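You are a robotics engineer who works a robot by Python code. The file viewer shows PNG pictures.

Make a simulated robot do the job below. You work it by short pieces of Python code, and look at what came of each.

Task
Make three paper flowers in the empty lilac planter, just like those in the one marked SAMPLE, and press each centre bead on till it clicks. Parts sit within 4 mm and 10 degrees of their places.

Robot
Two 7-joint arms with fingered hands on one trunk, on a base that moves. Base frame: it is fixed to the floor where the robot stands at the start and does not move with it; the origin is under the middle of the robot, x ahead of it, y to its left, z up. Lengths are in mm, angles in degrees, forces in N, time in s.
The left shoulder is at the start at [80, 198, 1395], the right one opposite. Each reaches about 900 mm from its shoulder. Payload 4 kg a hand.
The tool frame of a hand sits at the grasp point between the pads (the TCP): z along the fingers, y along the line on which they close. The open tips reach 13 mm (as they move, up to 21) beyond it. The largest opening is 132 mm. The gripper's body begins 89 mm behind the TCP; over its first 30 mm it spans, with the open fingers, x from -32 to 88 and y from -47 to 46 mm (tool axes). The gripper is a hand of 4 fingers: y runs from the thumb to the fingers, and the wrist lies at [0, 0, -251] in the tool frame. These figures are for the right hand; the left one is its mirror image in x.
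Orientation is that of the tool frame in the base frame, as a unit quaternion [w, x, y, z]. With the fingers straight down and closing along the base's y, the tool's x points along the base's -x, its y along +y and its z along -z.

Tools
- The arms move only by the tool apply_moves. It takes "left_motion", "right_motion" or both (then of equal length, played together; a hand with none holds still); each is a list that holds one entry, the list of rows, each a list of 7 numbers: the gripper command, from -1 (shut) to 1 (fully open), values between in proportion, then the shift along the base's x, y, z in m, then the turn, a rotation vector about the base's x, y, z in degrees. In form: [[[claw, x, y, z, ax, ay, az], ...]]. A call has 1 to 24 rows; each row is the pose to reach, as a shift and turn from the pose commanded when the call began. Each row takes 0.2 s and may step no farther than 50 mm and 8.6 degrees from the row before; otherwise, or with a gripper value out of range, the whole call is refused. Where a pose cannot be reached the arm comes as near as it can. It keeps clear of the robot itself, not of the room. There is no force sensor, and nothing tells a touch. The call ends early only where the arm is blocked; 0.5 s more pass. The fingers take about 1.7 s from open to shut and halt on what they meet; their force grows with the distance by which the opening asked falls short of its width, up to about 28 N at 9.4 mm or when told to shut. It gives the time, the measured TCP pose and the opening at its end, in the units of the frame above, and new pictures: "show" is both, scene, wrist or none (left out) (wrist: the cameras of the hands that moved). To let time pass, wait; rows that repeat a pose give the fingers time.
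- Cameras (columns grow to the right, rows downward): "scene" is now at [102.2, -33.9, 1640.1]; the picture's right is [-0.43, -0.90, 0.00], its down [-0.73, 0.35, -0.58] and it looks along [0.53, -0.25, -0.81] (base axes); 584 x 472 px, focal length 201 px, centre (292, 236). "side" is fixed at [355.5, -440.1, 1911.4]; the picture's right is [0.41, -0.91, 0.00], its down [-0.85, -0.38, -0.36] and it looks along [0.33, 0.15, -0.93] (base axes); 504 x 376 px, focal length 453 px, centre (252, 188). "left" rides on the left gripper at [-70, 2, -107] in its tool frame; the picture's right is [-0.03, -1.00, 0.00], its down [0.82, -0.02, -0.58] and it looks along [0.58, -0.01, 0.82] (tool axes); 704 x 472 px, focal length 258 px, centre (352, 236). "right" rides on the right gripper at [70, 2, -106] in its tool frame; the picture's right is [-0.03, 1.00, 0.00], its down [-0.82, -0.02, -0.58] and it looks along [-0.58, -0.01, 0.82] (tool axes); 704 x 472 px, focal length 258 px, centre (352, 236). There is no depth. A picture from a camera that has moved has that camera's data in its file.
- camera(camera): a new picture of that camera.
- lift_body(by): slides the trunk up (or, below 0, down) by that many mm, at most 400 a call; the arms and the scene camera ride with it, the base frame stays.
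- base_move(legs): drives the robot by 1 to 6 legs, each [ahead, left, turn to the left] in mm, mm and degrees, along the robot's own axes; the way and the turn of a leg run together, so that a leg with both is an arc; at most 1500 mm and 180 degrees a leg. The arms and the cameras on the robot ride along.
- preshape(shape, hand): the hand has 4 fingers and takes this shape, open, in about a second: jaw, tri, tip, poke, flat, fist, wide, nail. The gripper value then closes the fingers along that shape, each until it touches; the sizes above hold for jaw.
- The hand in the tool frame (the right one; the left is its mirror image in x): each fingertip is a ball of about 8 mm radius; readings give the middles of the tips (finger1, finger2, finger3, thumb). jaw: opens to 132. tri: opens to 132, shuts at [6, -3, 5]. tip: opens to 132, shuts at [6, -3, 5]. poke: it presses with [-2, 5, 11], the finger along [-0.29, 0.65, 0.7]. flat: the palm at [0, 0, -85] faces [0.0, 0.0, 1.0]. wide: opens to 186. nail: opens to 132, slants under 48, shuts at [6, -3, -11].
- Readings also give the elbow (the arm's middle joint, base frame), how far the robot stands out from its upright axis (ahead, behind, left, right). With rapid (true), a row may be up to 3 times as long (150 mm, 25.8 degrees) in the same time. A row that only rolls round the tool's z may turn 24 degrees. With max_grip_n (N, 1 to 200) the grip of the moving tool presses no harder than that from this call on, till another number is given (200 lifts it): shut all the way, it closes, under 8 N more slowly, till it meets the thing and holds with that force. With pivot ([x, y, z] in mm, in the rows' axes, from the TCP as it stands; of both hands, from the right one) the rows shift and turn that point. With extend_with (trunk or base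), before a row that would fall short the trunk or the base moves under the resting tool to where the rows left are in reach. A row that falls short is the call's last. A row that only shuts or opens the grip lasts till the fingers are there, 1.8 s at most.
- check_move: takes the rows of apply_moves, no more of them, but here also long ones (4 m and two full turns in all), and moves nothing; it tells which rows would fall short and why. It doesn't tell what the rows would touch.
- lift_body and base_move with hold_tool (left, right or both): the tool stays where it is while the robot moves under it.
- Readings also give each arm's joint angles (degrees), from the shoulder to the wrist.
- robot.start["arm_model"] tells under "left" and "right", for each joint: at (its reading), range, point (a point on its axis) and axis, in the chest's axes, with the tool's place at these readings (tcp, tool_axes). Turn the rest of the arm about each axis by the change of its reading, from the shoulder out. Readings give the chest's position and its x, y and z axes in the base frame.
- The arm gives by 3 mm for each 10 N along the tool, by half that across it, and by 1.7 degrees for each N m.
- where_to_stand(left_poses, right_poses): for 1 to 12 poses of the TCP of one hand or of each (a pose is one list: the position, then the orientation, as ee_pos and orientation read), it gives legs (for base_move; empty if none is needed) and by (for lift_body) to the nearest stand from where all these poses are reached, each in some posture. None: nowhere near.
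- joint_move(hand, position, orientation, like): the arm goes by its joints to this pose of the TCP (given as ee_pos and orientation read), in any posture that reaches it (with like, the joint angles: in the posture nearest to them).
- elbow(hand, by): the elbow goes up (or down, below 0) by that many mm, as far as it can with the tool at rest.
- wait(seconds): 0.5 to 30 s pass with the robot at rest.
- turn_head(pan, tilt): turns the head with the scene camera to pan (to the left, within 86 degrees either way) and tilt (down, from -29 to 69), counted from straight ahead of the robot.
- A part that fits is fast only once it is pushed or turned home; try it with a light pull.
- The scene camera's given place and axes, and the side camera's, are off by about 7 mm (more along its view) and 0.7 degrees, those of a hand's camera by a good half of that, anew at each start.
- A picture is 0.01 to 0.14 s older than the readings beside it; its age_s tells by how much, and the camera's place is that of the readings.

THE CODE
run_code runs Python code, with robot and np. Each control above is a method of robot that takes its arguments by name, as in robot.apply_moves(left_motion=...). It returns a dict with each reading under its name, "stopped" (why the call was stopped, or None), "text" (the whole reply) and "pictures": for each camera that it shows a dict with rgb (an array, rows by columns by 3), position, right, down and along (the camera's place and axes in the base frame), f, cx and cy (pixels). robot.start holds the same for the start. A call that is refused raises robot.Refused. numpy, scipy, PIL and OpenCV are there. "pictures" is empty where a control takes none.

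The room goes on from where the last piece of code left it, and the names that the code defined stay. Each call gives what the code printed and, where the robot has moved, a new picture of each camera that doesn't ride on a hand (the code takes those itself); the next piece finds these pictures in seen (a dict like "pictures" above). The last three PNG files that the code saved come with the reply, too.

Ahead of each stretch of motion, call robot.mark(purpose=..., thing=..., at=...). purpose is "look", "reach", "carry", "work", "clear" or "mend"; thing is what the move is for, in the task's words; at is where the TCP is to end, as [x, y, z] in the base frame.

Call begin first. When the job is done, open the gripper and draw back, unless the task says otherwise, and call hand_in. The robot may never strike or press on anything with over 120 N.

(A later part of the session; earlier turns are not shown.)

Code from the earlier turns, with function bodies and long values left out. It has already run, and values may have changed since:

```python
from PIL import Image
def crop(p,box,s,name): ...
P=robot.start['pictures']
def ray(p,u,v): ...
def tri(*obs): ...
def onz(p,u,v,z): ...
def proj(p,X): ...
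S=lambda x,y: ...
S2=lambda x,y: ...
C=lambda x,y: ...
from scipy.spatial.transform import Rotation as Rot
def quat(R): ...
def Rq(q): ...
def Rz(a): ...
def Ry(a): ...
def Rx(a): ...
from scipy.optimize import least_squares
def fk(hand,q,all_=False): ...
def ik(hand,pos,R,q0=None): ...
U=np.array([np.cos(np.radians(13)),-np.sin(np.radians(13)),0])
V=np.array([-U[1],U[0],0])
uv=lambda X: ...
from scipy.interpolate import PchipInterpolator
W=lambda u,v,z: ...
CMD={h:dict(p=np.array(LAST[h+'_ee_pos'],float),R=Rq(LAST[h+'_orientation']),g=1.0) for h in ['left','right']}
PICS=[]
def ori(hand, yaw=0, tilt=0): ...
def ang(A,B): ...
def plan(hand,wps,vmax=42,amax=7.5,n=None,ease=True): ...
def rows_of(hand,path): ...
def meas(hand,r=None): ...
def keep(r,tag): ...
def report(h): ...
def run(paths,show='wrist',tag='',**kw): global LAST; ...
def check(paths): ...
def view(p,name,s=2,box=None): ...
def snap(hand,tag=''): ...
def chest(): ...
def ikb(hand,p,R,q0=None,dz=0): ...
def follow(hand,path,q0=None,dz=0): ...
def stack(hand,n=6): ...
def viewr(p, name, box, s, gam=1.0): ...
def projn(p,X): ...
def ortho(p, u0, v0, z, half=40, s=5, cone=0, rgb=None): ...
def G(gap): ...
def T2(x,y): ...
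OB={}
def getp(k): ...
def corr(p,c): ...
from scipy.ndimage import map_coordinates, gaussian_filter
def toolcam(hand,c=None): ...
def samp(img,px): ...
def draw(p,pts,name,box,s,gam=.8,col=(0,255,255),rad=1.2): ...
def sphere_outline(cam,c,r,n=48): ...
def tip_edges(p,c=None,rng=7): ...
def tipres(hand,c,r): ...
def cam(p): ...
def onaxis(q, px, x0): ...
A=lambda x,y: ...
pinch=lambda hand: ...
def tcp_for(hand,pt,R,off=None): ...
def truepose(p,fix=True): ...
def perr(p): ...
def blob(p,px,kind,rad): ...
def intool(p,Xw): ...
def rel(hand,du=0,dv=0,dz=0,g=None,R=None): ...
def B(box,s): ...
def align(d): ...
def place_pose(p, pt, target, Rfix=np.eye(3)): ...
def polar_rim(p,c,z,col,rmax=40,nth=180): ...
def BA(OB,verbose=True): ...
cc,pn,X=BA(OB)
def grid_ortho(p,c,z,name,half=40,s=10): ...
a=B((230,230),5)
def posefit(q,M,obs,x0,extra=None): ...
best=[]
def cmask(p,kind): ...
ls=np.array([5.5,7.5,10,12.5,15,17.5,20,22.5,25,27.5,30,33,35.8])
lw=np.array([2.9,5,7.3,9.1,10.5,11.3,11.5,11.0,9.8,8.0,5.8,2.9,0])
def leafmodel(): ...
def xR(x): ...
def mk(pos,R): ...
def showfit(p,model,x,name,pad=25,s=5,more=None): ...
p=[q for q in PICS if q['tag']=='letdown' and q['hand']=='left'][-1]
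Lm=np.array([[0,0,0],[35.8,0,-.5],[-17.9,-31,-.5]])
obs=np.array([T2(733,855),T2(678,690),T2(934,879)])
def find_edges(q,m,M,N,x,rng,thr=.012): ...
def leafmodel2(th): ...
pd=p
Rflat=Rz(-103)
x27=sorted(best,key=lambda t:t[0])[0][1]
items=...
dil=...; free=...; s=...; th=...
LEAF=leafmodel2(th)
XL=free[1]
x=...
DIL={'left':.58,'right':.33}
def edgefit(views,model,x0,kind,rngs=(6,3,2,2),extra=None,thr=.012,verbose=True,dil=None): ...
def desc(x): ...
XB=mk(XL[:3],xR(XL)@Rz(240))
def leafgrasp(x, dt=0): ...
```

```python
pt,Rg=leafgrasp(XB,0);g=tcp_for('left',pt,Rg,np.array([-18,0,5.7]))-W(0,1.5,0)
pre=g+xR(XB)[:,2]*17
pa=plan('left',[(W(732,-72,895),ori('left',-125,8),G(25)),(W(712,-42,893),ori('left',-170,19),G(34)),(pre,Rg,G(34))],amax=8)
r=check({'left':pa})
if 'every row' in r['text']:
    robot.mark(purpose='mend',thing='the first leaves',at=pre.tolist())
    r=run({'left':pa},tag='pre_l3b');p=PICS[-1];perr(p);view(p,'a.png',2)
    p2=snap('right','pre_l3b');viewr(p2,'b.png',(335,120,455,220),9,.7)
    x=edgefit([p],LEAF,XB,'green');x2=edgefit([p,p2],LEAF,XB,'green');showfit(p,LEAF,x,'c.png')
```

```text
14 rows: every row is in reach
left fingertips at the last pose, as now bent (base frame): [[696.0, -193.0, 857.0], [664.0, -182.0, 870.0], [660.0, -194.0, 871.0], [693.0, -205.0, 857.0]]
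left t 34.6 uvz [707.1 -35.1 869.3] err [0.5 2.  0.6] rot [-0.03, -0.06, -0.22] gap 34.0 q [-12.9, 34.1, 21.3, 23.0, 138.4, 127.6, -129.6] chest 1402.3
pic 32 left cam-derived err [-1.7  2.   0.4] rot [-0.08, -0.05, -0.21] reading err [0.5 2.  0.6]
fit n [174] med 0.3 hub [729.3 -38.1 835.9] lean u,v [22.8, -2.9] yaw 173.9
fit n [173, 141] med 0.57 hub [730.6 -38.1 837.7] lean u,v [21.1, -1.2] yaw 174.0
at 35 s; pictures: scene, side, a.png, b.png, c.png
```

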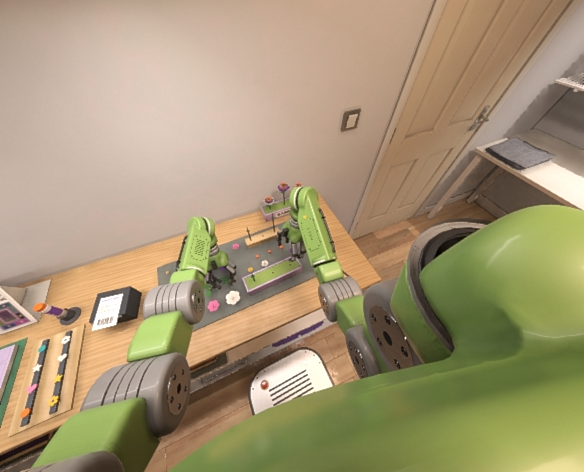

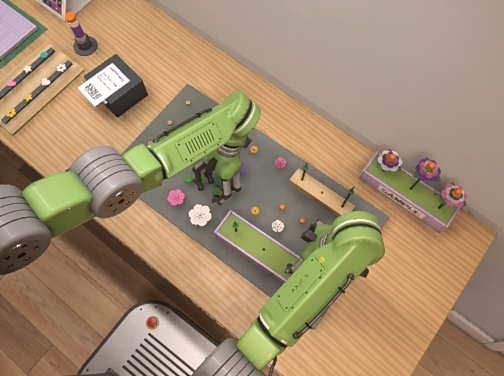

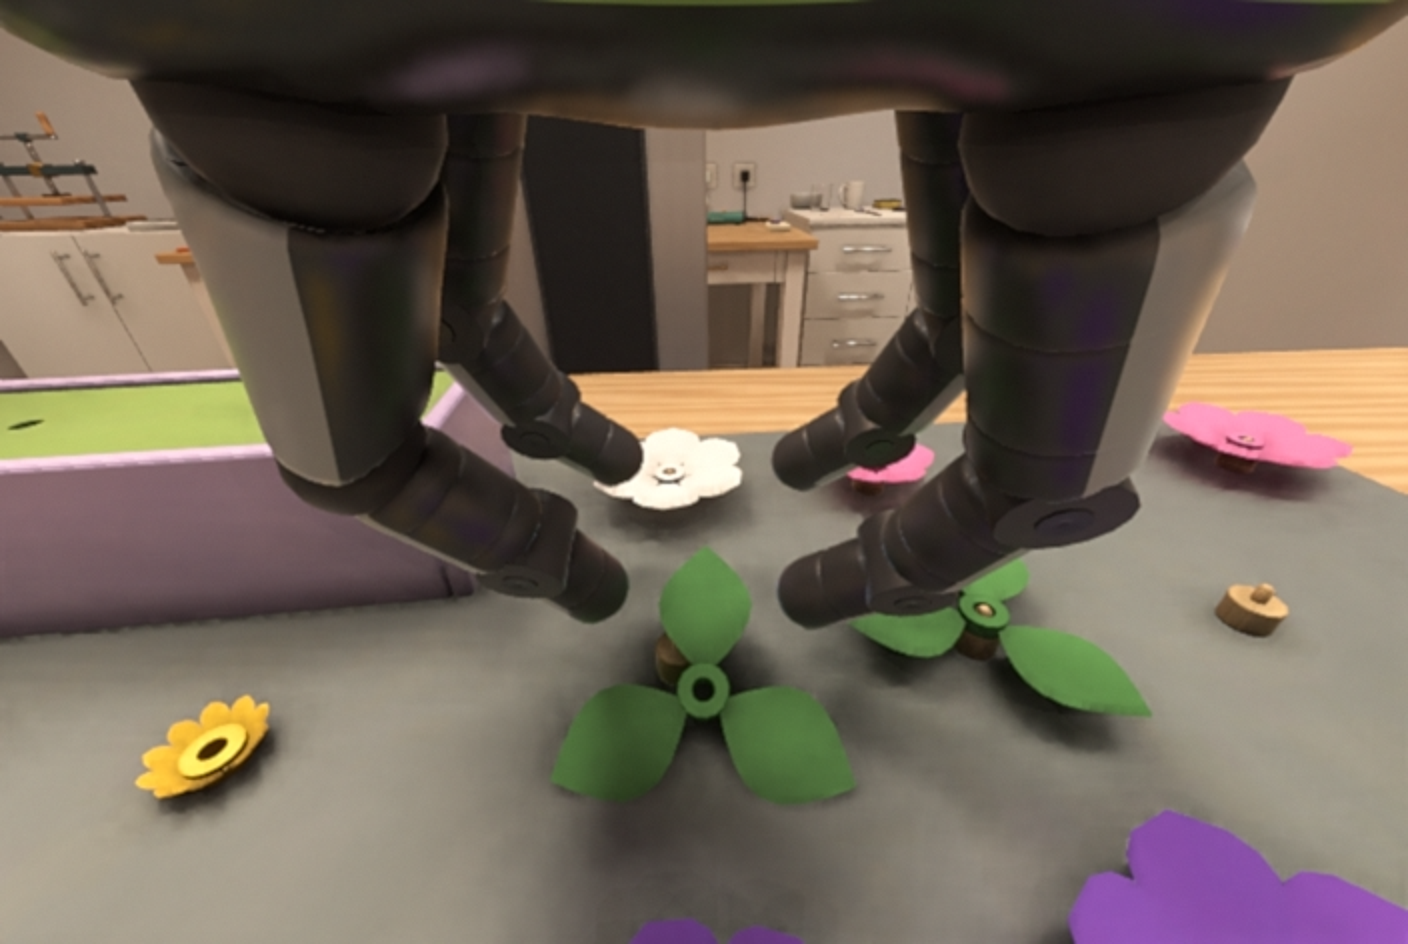

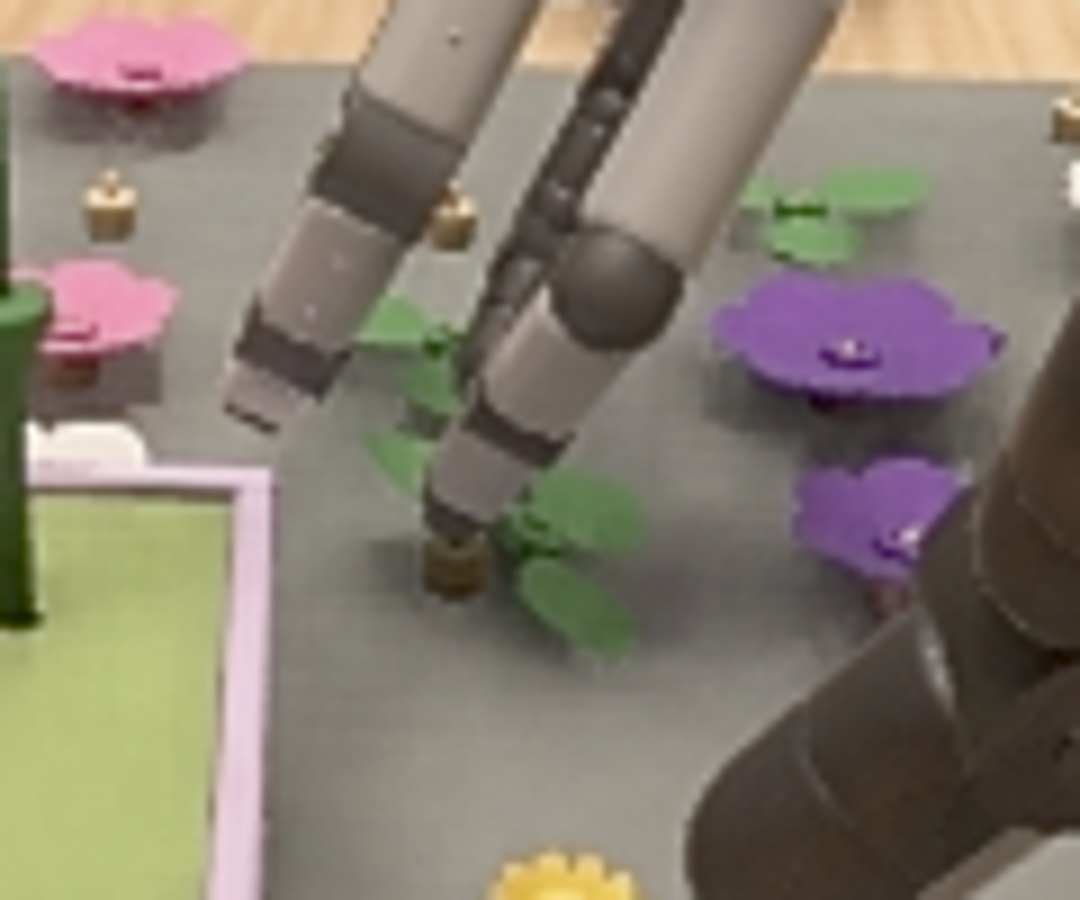

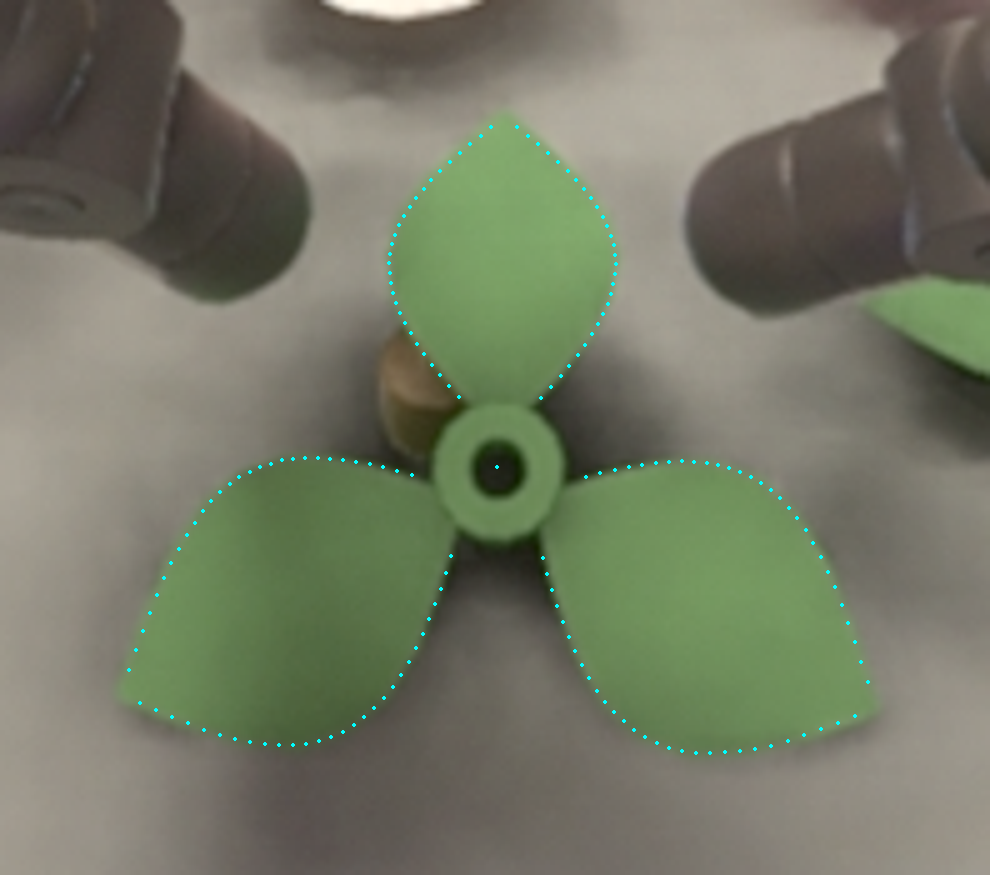

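```python
OB[32]={k:T2(*v) for k,v in {'whiteL':(670,470),'l2':(984,609),'y2':(212,749),'h2':(26,424),'pinkL':(1246,437)}.items()}
OB[pd['i']]={k:T2(*v) for k,v in {'whiteL':(1214,837),'purpM':(406,815),'y1':(70,826),'pinkS':(249,514),'whiteS':(722,341),'purpS':(710,200),'b2':(625,269),'b3':(639,214),'y3':(630,174)}.items()}
OB['side']['pinkL']=S(162,377)[1:];OB[21]['pinkL']=(704-(335+143/9),472-(120+70/9))
cc,pn,X=BA(OB)
for k in ['h1','h2','h3','l1','l2','l3','whiteL','purpM','purpL','pinkL','pinkM','whiteM','pinkS','whiteS','purpS','y1','y2','y3','b1','b2','b3','matTR','matTL']: print(k,uv(X[k]),end='; ')
print();p=PICS[32];perr(p)
x=edgefit([p],LEAF,XB,'green');edgefit([pd],LEAF,XB,'green');x2=edgefit([p,pd],LEAF,XB,'green')
for xx in(x,x2): print(intool(p,leafgrasp(xx)[0]))
```

```text
left [-0.38, 3.2, 5.57, -0.06, 0.58, 0.02]
right [0.58, -2.3, -8.24, 0.62, -0.26, -0.06]
side [-2.22, -2.51, -7.01, -0.04, 0.22, -0.04]
scene [0.61, 7.74, 0.73, -0.21, -0.47, -0.14]
0 rms 0.26 [-1.2, 0.52, 0.1, -0.06, -0.05, 0.04] {}
3 rms 0.12 [-0.19, -0.24, -0.31, 0.01, -0.03, -0.06] {}
4 rms 0.34 [0.28, 0.31, 0.24, 0.05, 0.01, -0.06] {}
5 rms 3.63 [-0.81, 0.04, 0.05, -0.05, -0.04, 0.02] {'y2': [-4.9, 24.6]}
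side rms 0.67 [-0.01, -0.01, -0.01, -0.0, 0.0, -0.0] {'y2': [-4.7, -2.4]}
scene rms 0.54 [0.0, 0.03, 0.0, -0.0, -0.01, -0.0] {'y2': [-0.1, -3.7]}
6 rms 0.3 [0.46, -0.38, 1.0, 0.04, 0.1, 0.08] {}
21 rms 0.36 [-0.31, 0.06, 0.03, -0.06, -0.07, -0.02] {}
22 rms 0.41 [0.04, 0.63, -0.44, 0.01, -0.03, 0.05] {'h3': [-0.5, -1.8]}
32 rms 0.14 [-0.37, -2.55, -0.74, 0.02, -0.02, 0.02] {}
30 rms 0.21 [-0.07, 0.22, -0.88, 0.03, 0.03, -0.02] {}
h1 [ 656.1 -145.9  876.9]; h2 [ 658.4 -225.9  876.8]; h3 [ 661.4 -306.4  878.1]; l1 [796.5 113.5 837.2]; l2 [718.3  34.7 838.6]; l3 [718.3 -43.1 839.1]; whiteL [640.6 -43.4 839.1]; purpM [796.7 -42.3 839. ]; purpL [796.8  35.  838.9]; pinkL [638.8 188.9 838.2]; pinkM [640.3  35.1 841.2]; whiteM [873.9 113.7 839.9]; pinkS [ 879.7 -117.7  832.2]; whiteS [ 735.9 -213.1  831.7]; purpS [ 744.3 -356.8  832.5]; y1 [869.1 -39.  831.3]; y2 [769.3 -94.7 881.4]; y3 [ 797.5 -397.2  832.7]; b1 [ 781.  -193.7  841.6]; b2 [ 781.6 -254.4  840.9]; b3 [ 782.1 -314.2  841.2]; matTR [ 925.7 -423.3  827.7]; matTL [923.2 235.  826.4]; 
pic 32 left cam-derived err [ 0.2  2.2 -1.5] rot [-0.09, -0.08, -0.23] reading err [0.5 2.  0.6]
fit n [174] med 0.31 hub [731.9 -37.9 834.6] lean u,v [22.8, -2.9] yaw 173.9
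fit n [124] med 0.19 hub [733.  -38.3 835.7] lean u,v [24.0, -1.3] yaw 173.5
fit n [174, 122] med 0.58 hub [732.8 -38.2 835.8] lean u,v [22.0, -3.2] yaw 173.9
[-15.8   0.5  22. ]
[-16.1   0.2  20.8]
at 35 s; pictures: none, as the robot has not moved
```

```python
OB[32].pop('y2');X['y2']=W(786.6,-96.4,831.3)
cc,pn,X=BA(OB)
sd=seen['side'];sd0=P['side']
y2n,e=tri((cam(32),*T2(212,749)),(corr(sd,cc['side']),255.3,210.3));print('y2 now',uv(y2n),e,uv(onz(cam(32),*T2(212,749),831.3)))
Image.fromarray(np.hstack([sd0['rgb'][80:340,100:400],sd['rgb'][80:340,100:400]])).resize((1500,650),Image.BICUBIC).save('a.png')
view([q for q in PICS if q['tag']=='pre_l3b' and q['hand']=='right'][-1],'b.png',2)
p=PICS[32];perr(p)
x=edgefit([p],LEAF,XB,'green');edgefit([pd],LEAF,XB,'green');x2=edgefit([p,pd],LEAF,XB,'green')
for xx in(x,x2): print(intool(p,leafgrasp(xx)[0]))
```

```text
left [-0.1, 3.36, 5.43, 0.01, 0.49, -0.03]
right [0.47, -2.31, -8.25, 0.61, -0.23, -0.03]
side [-1.13, -2.37, -6.89, -0.04, 0.17, -0.03]
scene [0.78, 8.41, 0.81, -0.19, -0.48, -0.16]
0 rms 0.24 [-1.18, 0.53, 0.12, -0.03, -0.05, 0.04] {}
3 rms 0.12 [-0.21, -0.37, -0.28, 0.02, -0.03, -0.06] {}
4 rms 0.34 [0.22, 0.29, 0.27, 0.04, 0.02, -0.06] {}
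5 rms 0.27 [-0.58, -0.03, -0.04, -0.09, -0.03, 0.01] {}
side rms 0.25 [-0.01, -0.01, -0.01, -0.0, 0.0, -0.0] {}
scene rms 0.2 [0.0, 0.04, 0.0, -0.0, -0.01, -0.0] {}
6 rms 0.29 [0.49, -0.35, 1.08, 0.03, 0.11, 0.08] {}
21 rms 0.36 [-0.29, 0.05, 0.03, -0.09, -0.07, -0.01] {}
22 rms 0.42 [-0.04, 0.67, -0.52, -0.0, -0.02, 0.05] {'h3': [-0.5, -1.8]}
32 rms 0.1 [-0.21, -1.9, -0.84, 0.1, -0.03, 0.02] {}
30 rms 0.2 [-0.15, 0.23, -0.89, 0.01, 0.04, -0.03] {}
y2 now [ 735.2 -143.3  832.4] [0.5, 0.5] [ 734.1 -144.   831.3]
pic 32 left cam-derived err [ 0.1  2.1 -1. ] rot [-0.1, -0.15, -0.24] reading err [0.5 2.  0.6]
fit n [174] med 0.31 hub [732.  -38.  835.2] lean u,v [22.6, -2.9] yaw 173.9
fit n [124] med 0.18 hub [732.9 -38.3 835.9] lean u,v [24.1, -1.3] yaw 173.5
fit n [174, 124] med 0.48 hub [732.7 -38.2 836.1] lean u,v [22.3, -3.0] yaw 173.9
[-15.9   0.4  21.9]
[-16.2   0.3  20.8]
at 35 s; pictures: a.png, b.png
```

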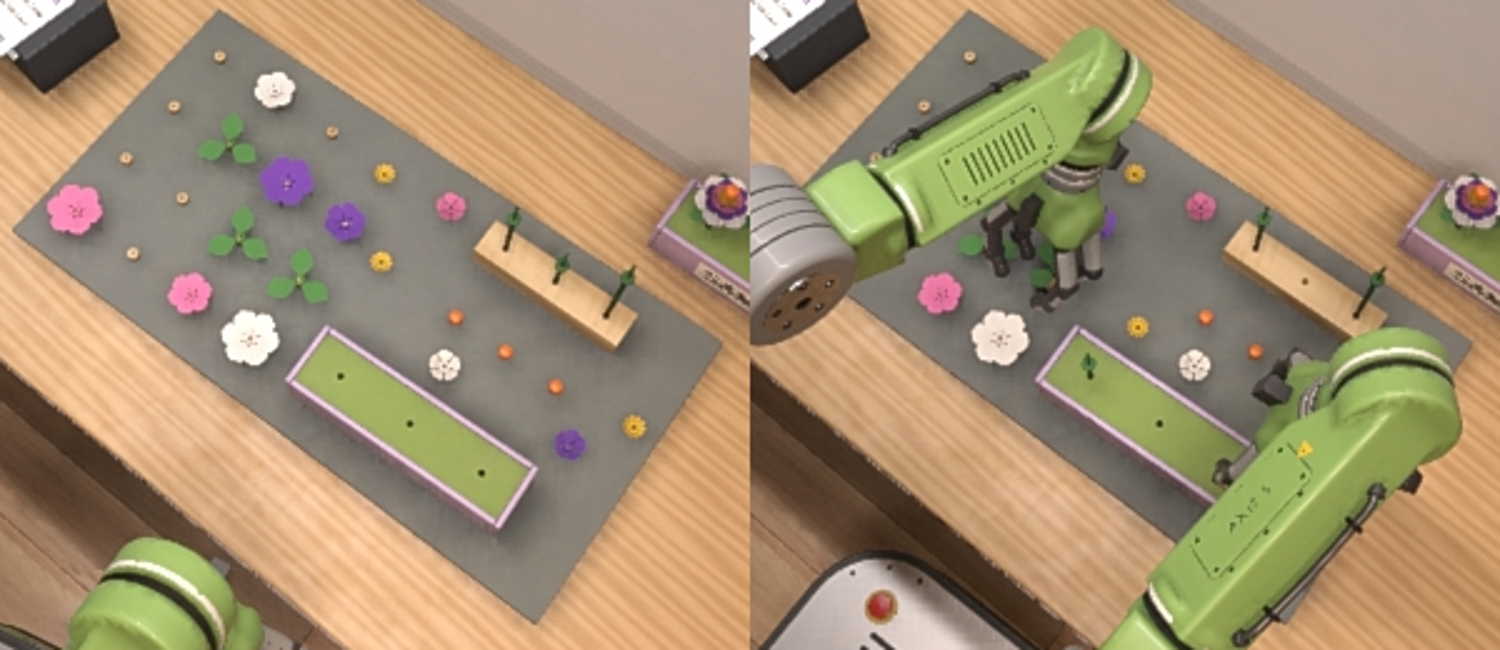

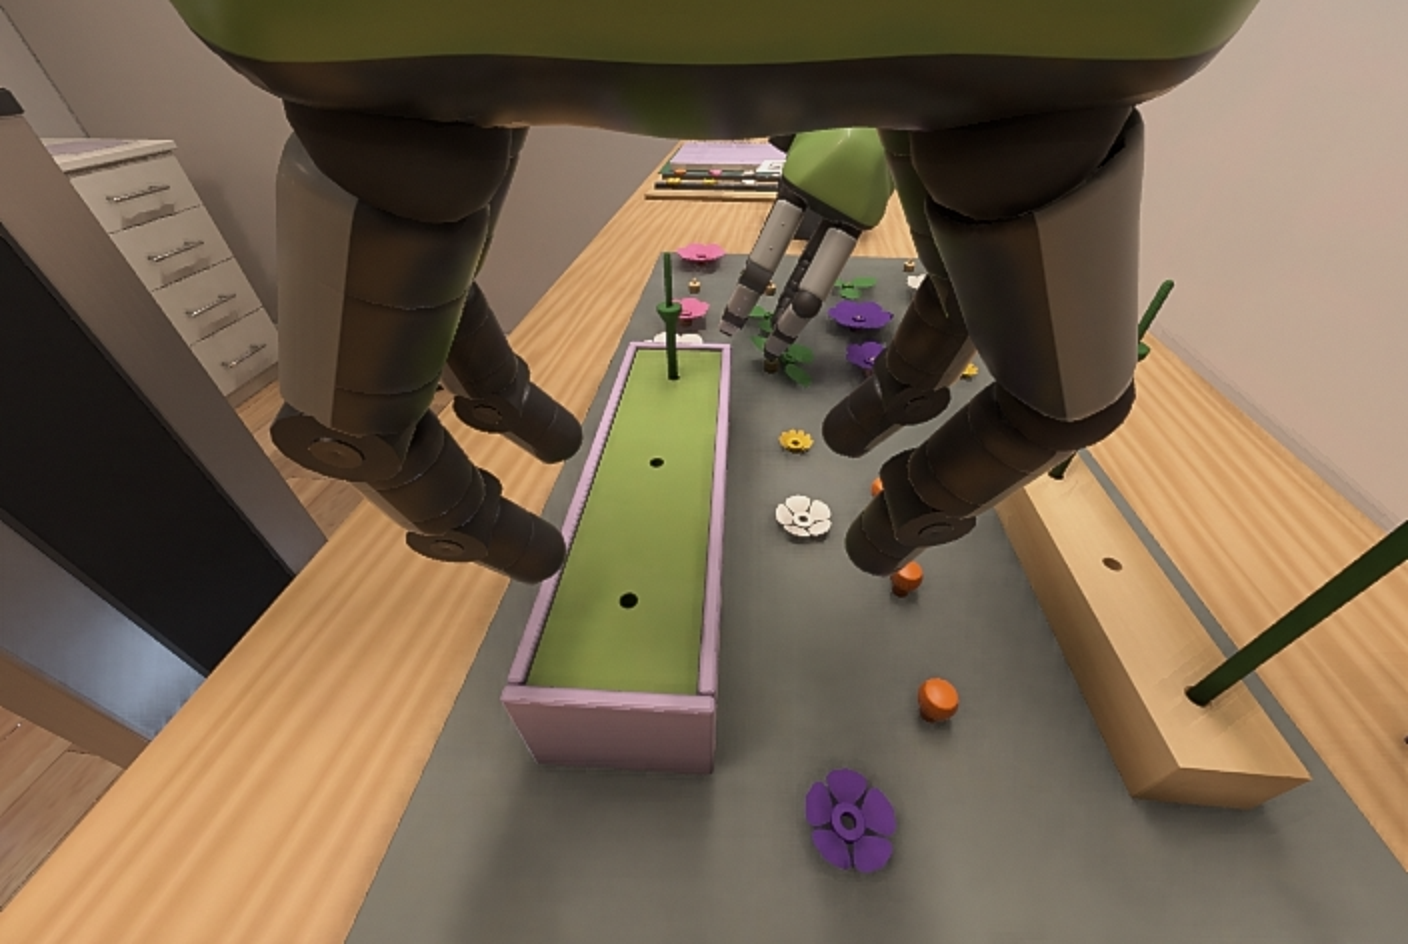

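```python
X['y2n']=W(734.5,-143.7,831.5)
def trel(hand,d,g=None):
    c=CMD[hand];return (c['p']+c['R']@np.array(d,float),c['R'],c['g'] if g is None else g)
pa=[trel('left',np.array([2.0,.4,15.8])*k,g) for k,g in[(.4,None),(.8,None),(1,G(30))]]
robot.mark(purpose='mend',thing='the first leaves',at=pa[-1][0].tolist())
r=run({'left':pa},tag='at_l3b');p=PICS[-1];perr(p);print(r['left_fingertips'])
x=edgefit([p],LEAF,x,'green');print(intool(p,leafgrasp(x)[0]),'normal in tool',np.round(truepose(p)[1].T@xR(x)[:,2],3).tolist());showfit(p,LEAF,x,'a.png')
```

```text
left t 36.2 uvz [697.9 -35.  856.1] err [-0.6  1.1  1. ] rot [-0.01, -0.06, -0.11] gap 29.1 q [-13.1, 32.5, 20.5, 24.4, 139.5, 125.9, -128.2] chest 1402.3
pic 34 left cam-derived err [-1.7  0.2 -1.1] rot [0.03, -0.09, -0.04] reading err [-0.6  1.1  1. ]
[[-17.6, 22.9, 4.9], [17.9, 23.1, 4.6], [17.7, -23.0, 5.0], [-19.2, -22.4, 5.1]]
fit n [174] med 0.32 hub [731.  -38.7 835.8] lean u,v [23.6, -2.5] yaw 174.0
[-18.2   1.1   4.8] normal in tool [0.003, -0.022, -1.0]
at 36 s; pictures: scene, side, a.png
```

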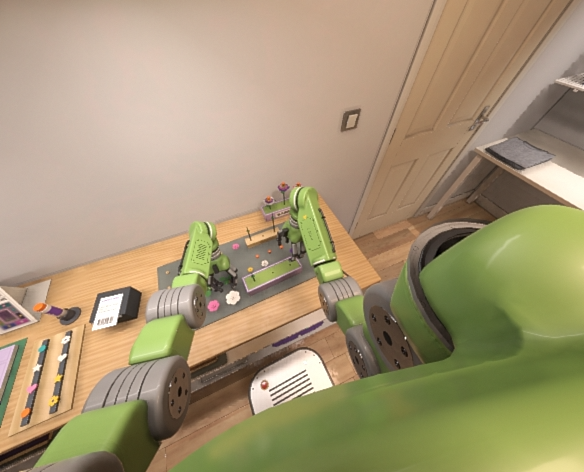

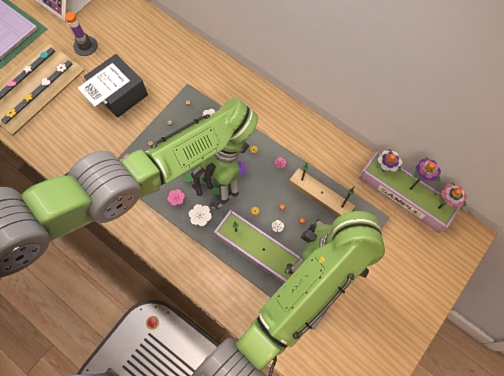

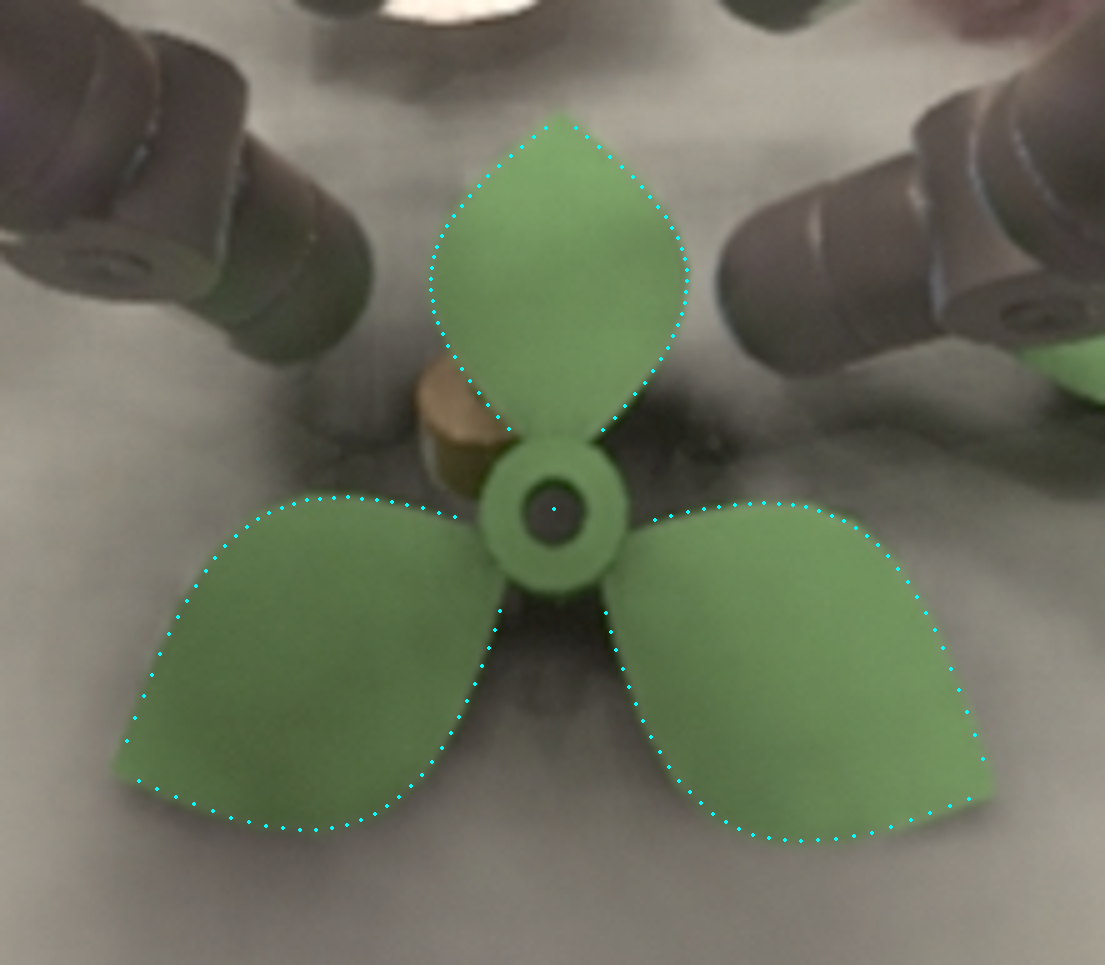

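```python
pa=[trel('left',(0,1.1,-.3),G(26)),trel('left',(0,1.1,-.3),G(18)),trel('left',(0,1.1,-.3),G(18))]
robot.mark(purpose='mend',thing='the first leaves',at=pa[-1][0].tolist())
r=run({'left':pa},tag='grip_l3b',max_grip_n=3);p=PICS[-1];print(r['left_fingertips'])
x=edgefit([p],LEAF,x,'green');print(intool(p,leafgrasp(x)[0]),'normal in tool',np.round(truepose(p)[1].T@xR(x)[:,2],3).tolist());showfit(p,LEAF,x,'a.png')
```

```text
left t 37.7 uvz [697.9 -33.9 856.7] err [-0.8  1.2  1.4] rot [-0.01, -0.06, -0.11] gap 16.5 q [-13.0, 32.2, 21.0, 24.4, 139.3, 126.2, -128.5] chest 1402.3
[[-17.2, 16.1, 5.2], [17.7, 16.2, 4.7], [18.1, -15.5, 5.3], [-19.3, -16.4, 5.9]]
fit n [174] med 0.26 hub [741.2 -37.6 837.4] lean u,v [27.5, -7.6] yaw 162.7
[-26.8   5.2  -0.5] normal in tool [-0.077, -0.104, -0.992]
at 38 s; pictures: scene, side, a.png
```

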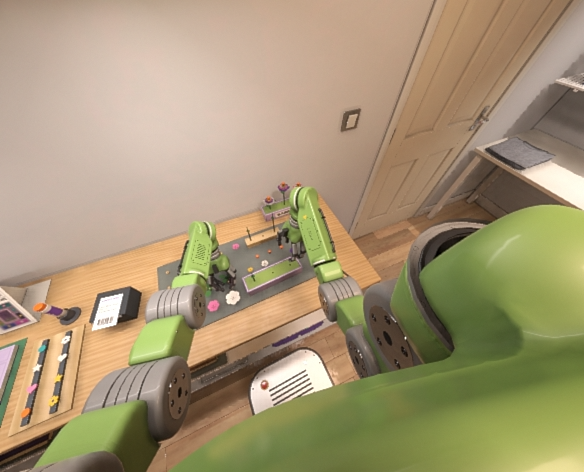

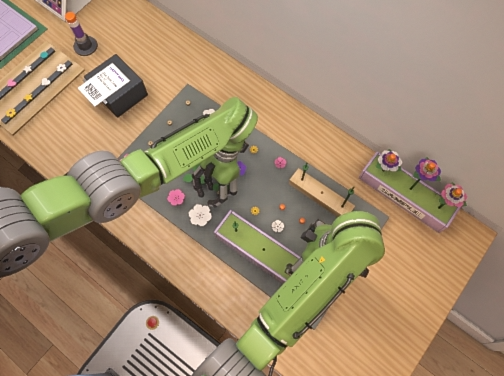

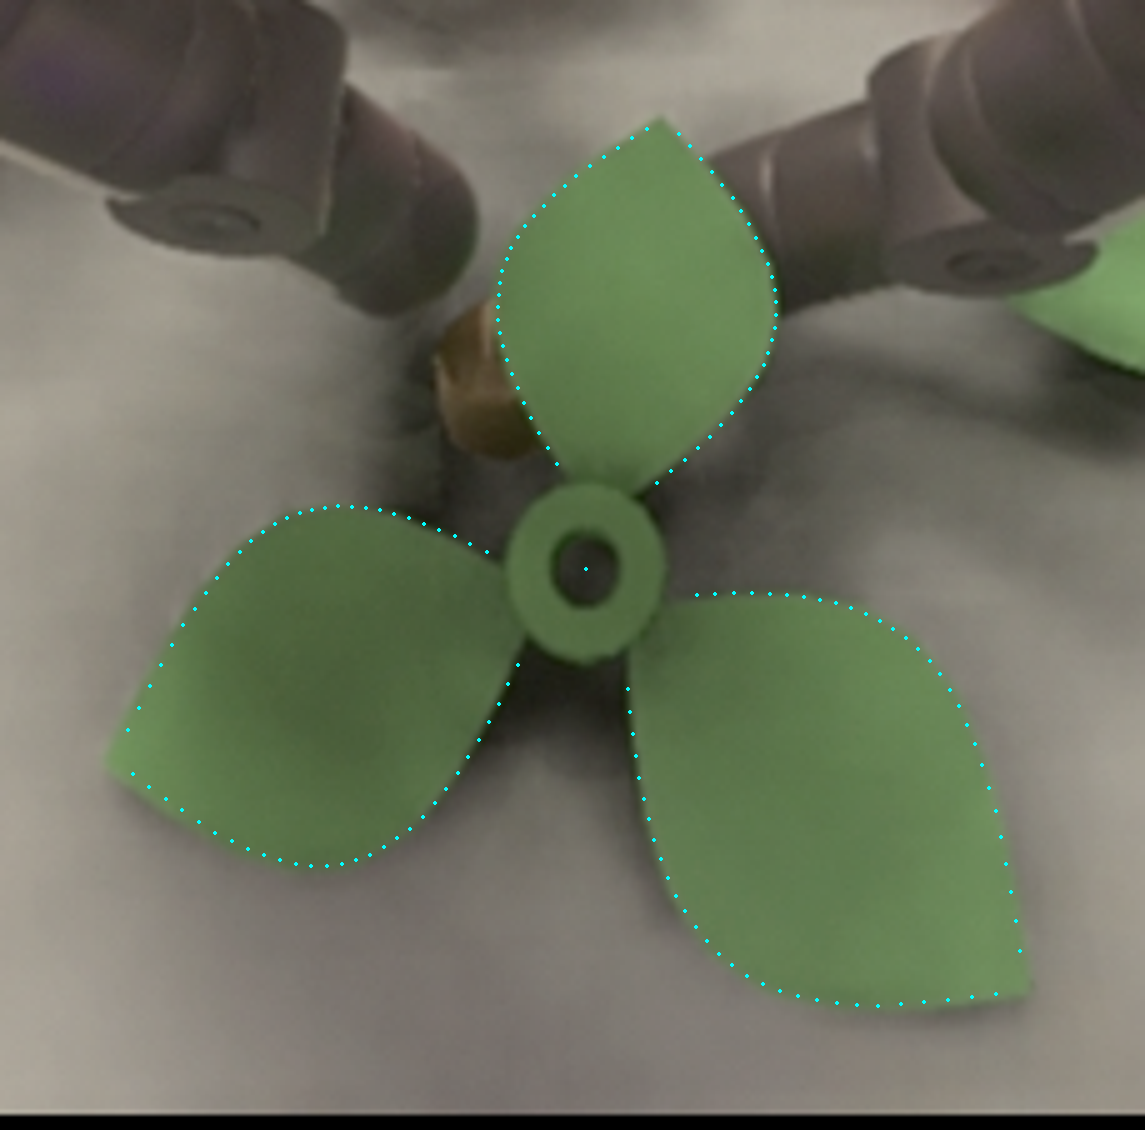

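```python
XL3=x.copy()
robot.mark(purpose='reach',thing='the yellow ring (nail pinch for the right hand)',at=CMD['right']['p'].tolist())
r=robot.preshape(shape='nail',hand='right');LAST=r;CMD['right']['g']=1.;print(r['right_fingertips'],r['right_finger_gap'])
r=run({'right':[rel('right',g=G(30))]},tag='nail30',max_grip_n=3);print(r['right_fingertips']);p=PICS[-1]
viewr(p,'a.png',(170,130,540,340),4,.55)
ps=robot.camera(camera='scene')['pictures']['scene'];crop(ps,(255,200,345,280),10,'b.png')
```

```text
[[18.1, 72.3, 6.6], [-17.5, 72.5, 6.2], [-18.5, -72.9, 6.0], [18.8, -73.3, 5.6]] 126.9
right t 41.2 uvz [ 690.7 -313.6  951.3] err [0.7 1.4 1.3] rot [0.24, -0.02, 0.04] gap 29.3 q [8.2, -3.7, 42.5, 71.1, 134.7, 148.0, -69.5] chest 1402.3
[[18.0, 22.3, -10.6], [-18.1, 22.5, -10.9], [-18.3, -22.2, -10.6], [18.2, -23.4, -11.2]]
at 41 s; pictures: scene, side, a.png, b.png
```

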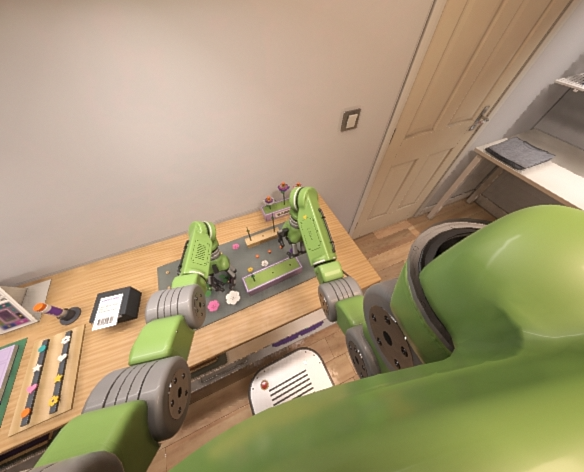

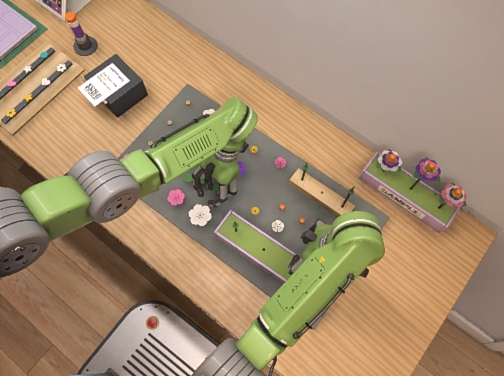

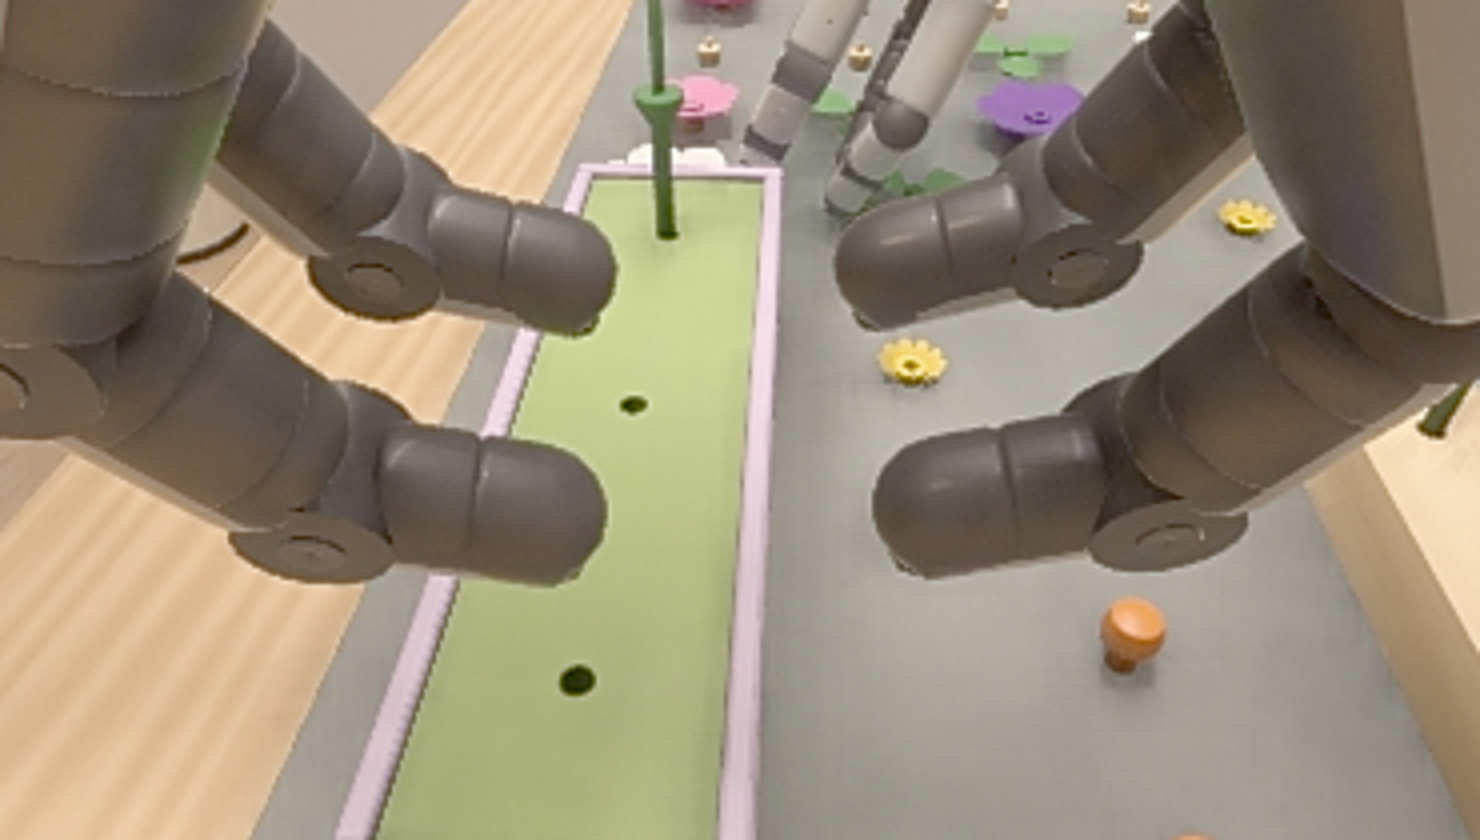

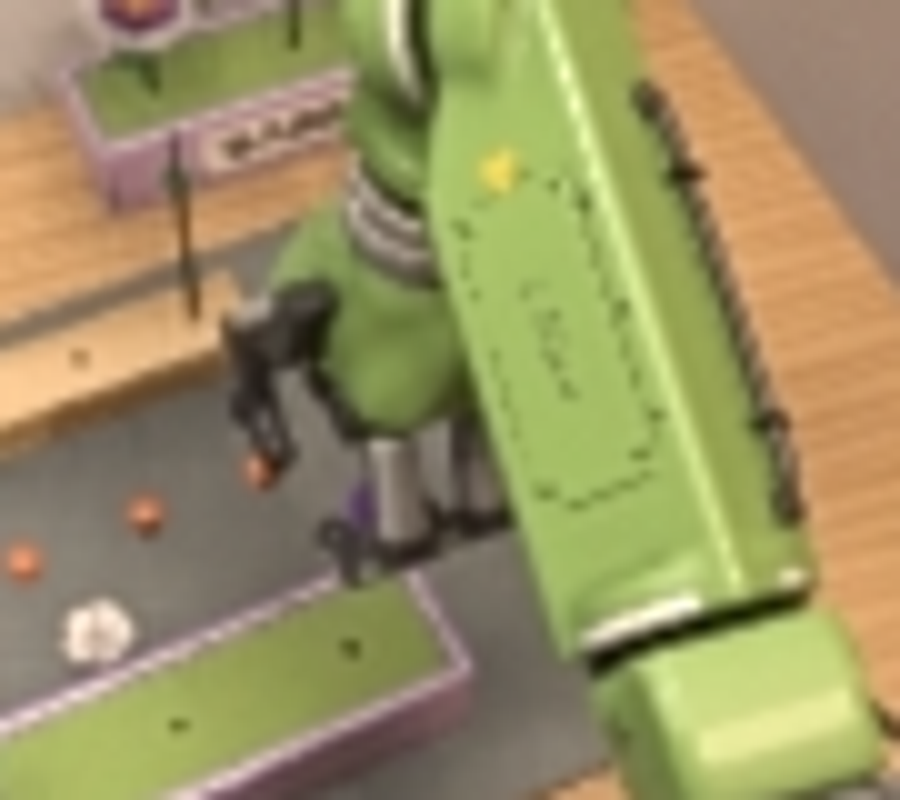

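```python
pa=[rel('left',du,dv,dz,G(g)) for du,dv,dz,g in[(1,2,2.5,14),(1.5,4,4.5,9),(2,7,5,5),(2,10,5,5),(2,13,5,5),(2,16,5,5),(2,19,5,5)]]
robot.mark(purpose='mend',thing='the first leaves',at=pa[-1][0].tolist())
r=run({'left':pa},tag='walk');p=PICS[-1];print(r['left_fingertips'])
view(p,'a.png',2)
```

```text
left t 43.1 uvz [700.4 -15.1 861.5] err [-0.3  0.9  1.2] rot [-0.01, -0.06, -0.11] gap 6.6 q [-10.9, 30.5, 23.6, 24.3, 137.5, 127.7, -131.5] chest 1402.3
[[-18.7, 7.0, 3.6], [17.8, 6.6, 4.9], [18.8, -7.6, 3.8], [-19.1, -8.6, 4.6]]
at 43 s; pictures: scene, side, a.png
```

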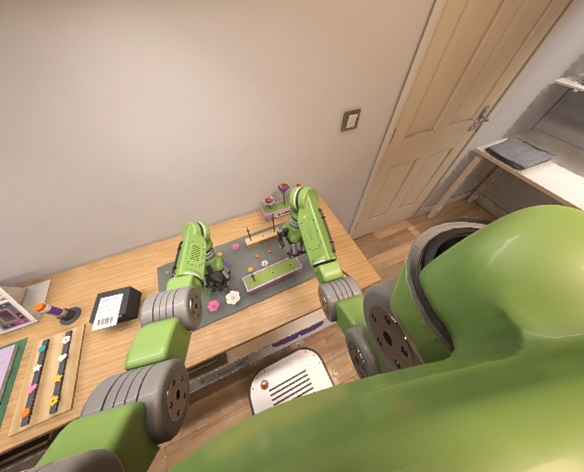

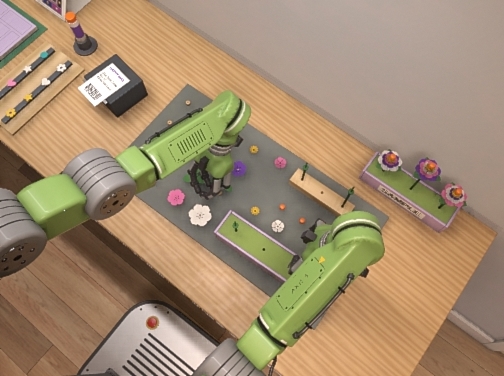

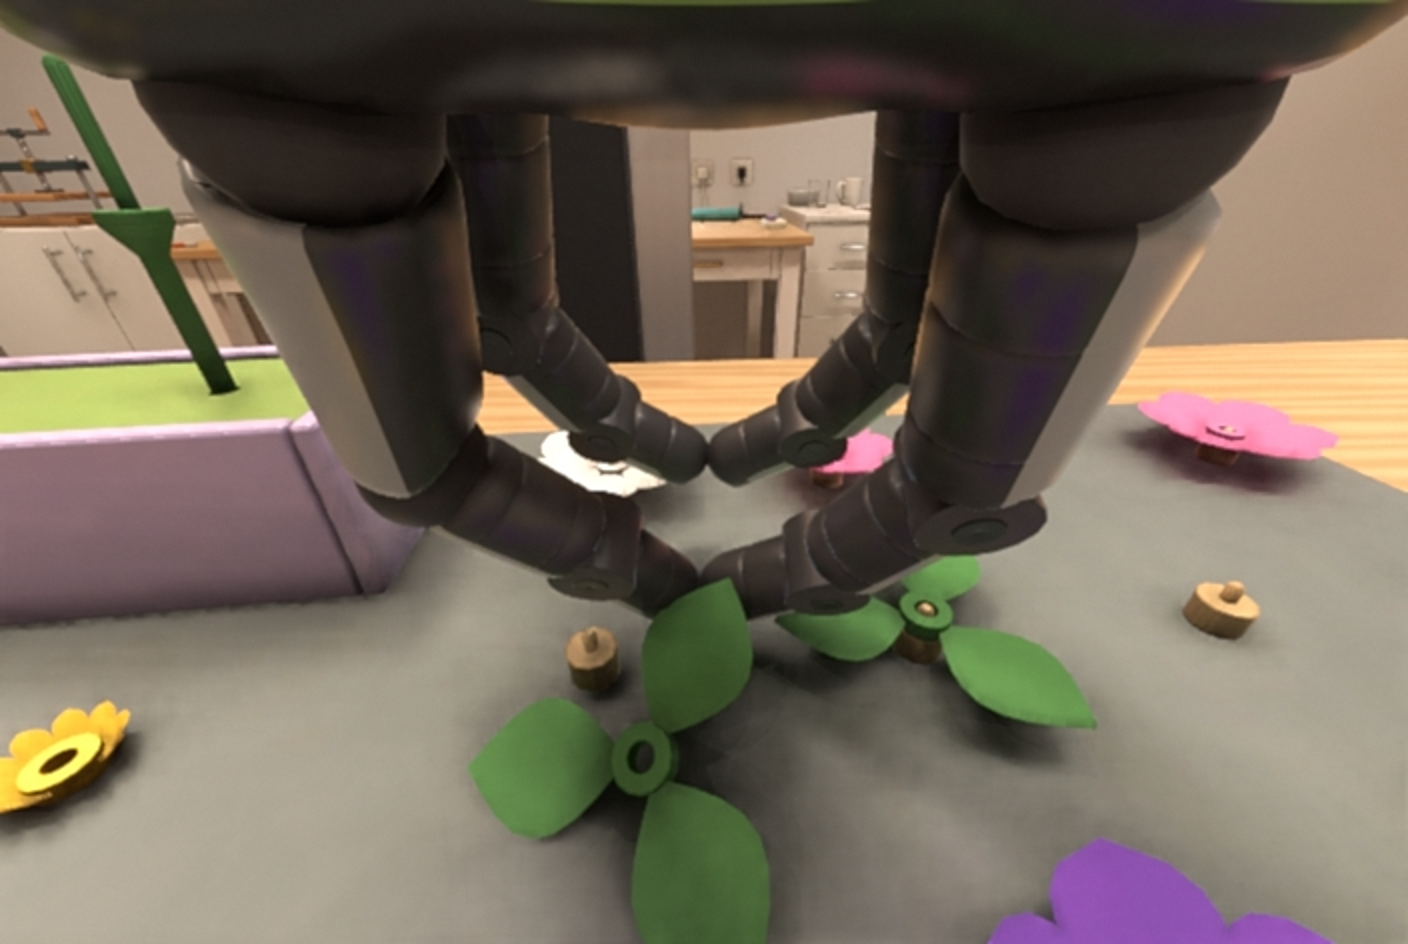

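```python
c=CMD['left'];Rc_=ori('left',180,0)
hov=W(uv(X['l2'])[0],uv(X['l2'])[1]+10.7-1.5,872)
first=[rel('left',-2,0,-2),rel('left',-5,0,-3.5),rel('left',-9,0,-3.5),rel('left',-14,0,-1)]
save=dict(c);CMD['left']=dict(p=first[-1][0],R=c['R'],g=c['g'])
rest=plan('left',[(c['p']+W(-14,8,18),ori('left',175,18),G(20)),(hov,Rc_,G(60))],vmax=30);CMD['left']=save
pa=first+rest
print(follow('left',pa))
robot.mark(purpose='reach',thing='the leaves for the short flower',at=hov.tolist())
r=run({'left':pa},tag='over_l2');p=PICS[-1];perr(p)
view(p,'a.png',2)
pn30=[q for q in PICS if q['tag']=='nail30'][-1]
viewr(pn30,'b.png',(285,170,415,285),11,.5)
viewr([q for q in PICS if q['tag']=='letdown' and q['hand']=='right'][-1],'c.png',(378,170,432,208),24,.5)
```

```text
(array([  -4.6,   -0.6,   41.7,   54.2,  140.7,  117.1, -125.1]), np.float64(0.00010549857681653495))
left t 46.1 uvz [717.9  45.5 872.4] err [-0.3  1.5  0.4] rot [-0.09, 0.24, -0.44] gap 59.4 q [-4.6, -0.9, 42.5, 53.6, 140.8, 117.1, -125.5] chest 1401.6
pic 38 left cam-derived err [-2.3  0.9 -0.9] rot [-0.17, 0.12, -0.16] reading err [-0.3  1.5  0.4]
at 46 s; pictures: scene, side, a.png, b.png, c.png
```

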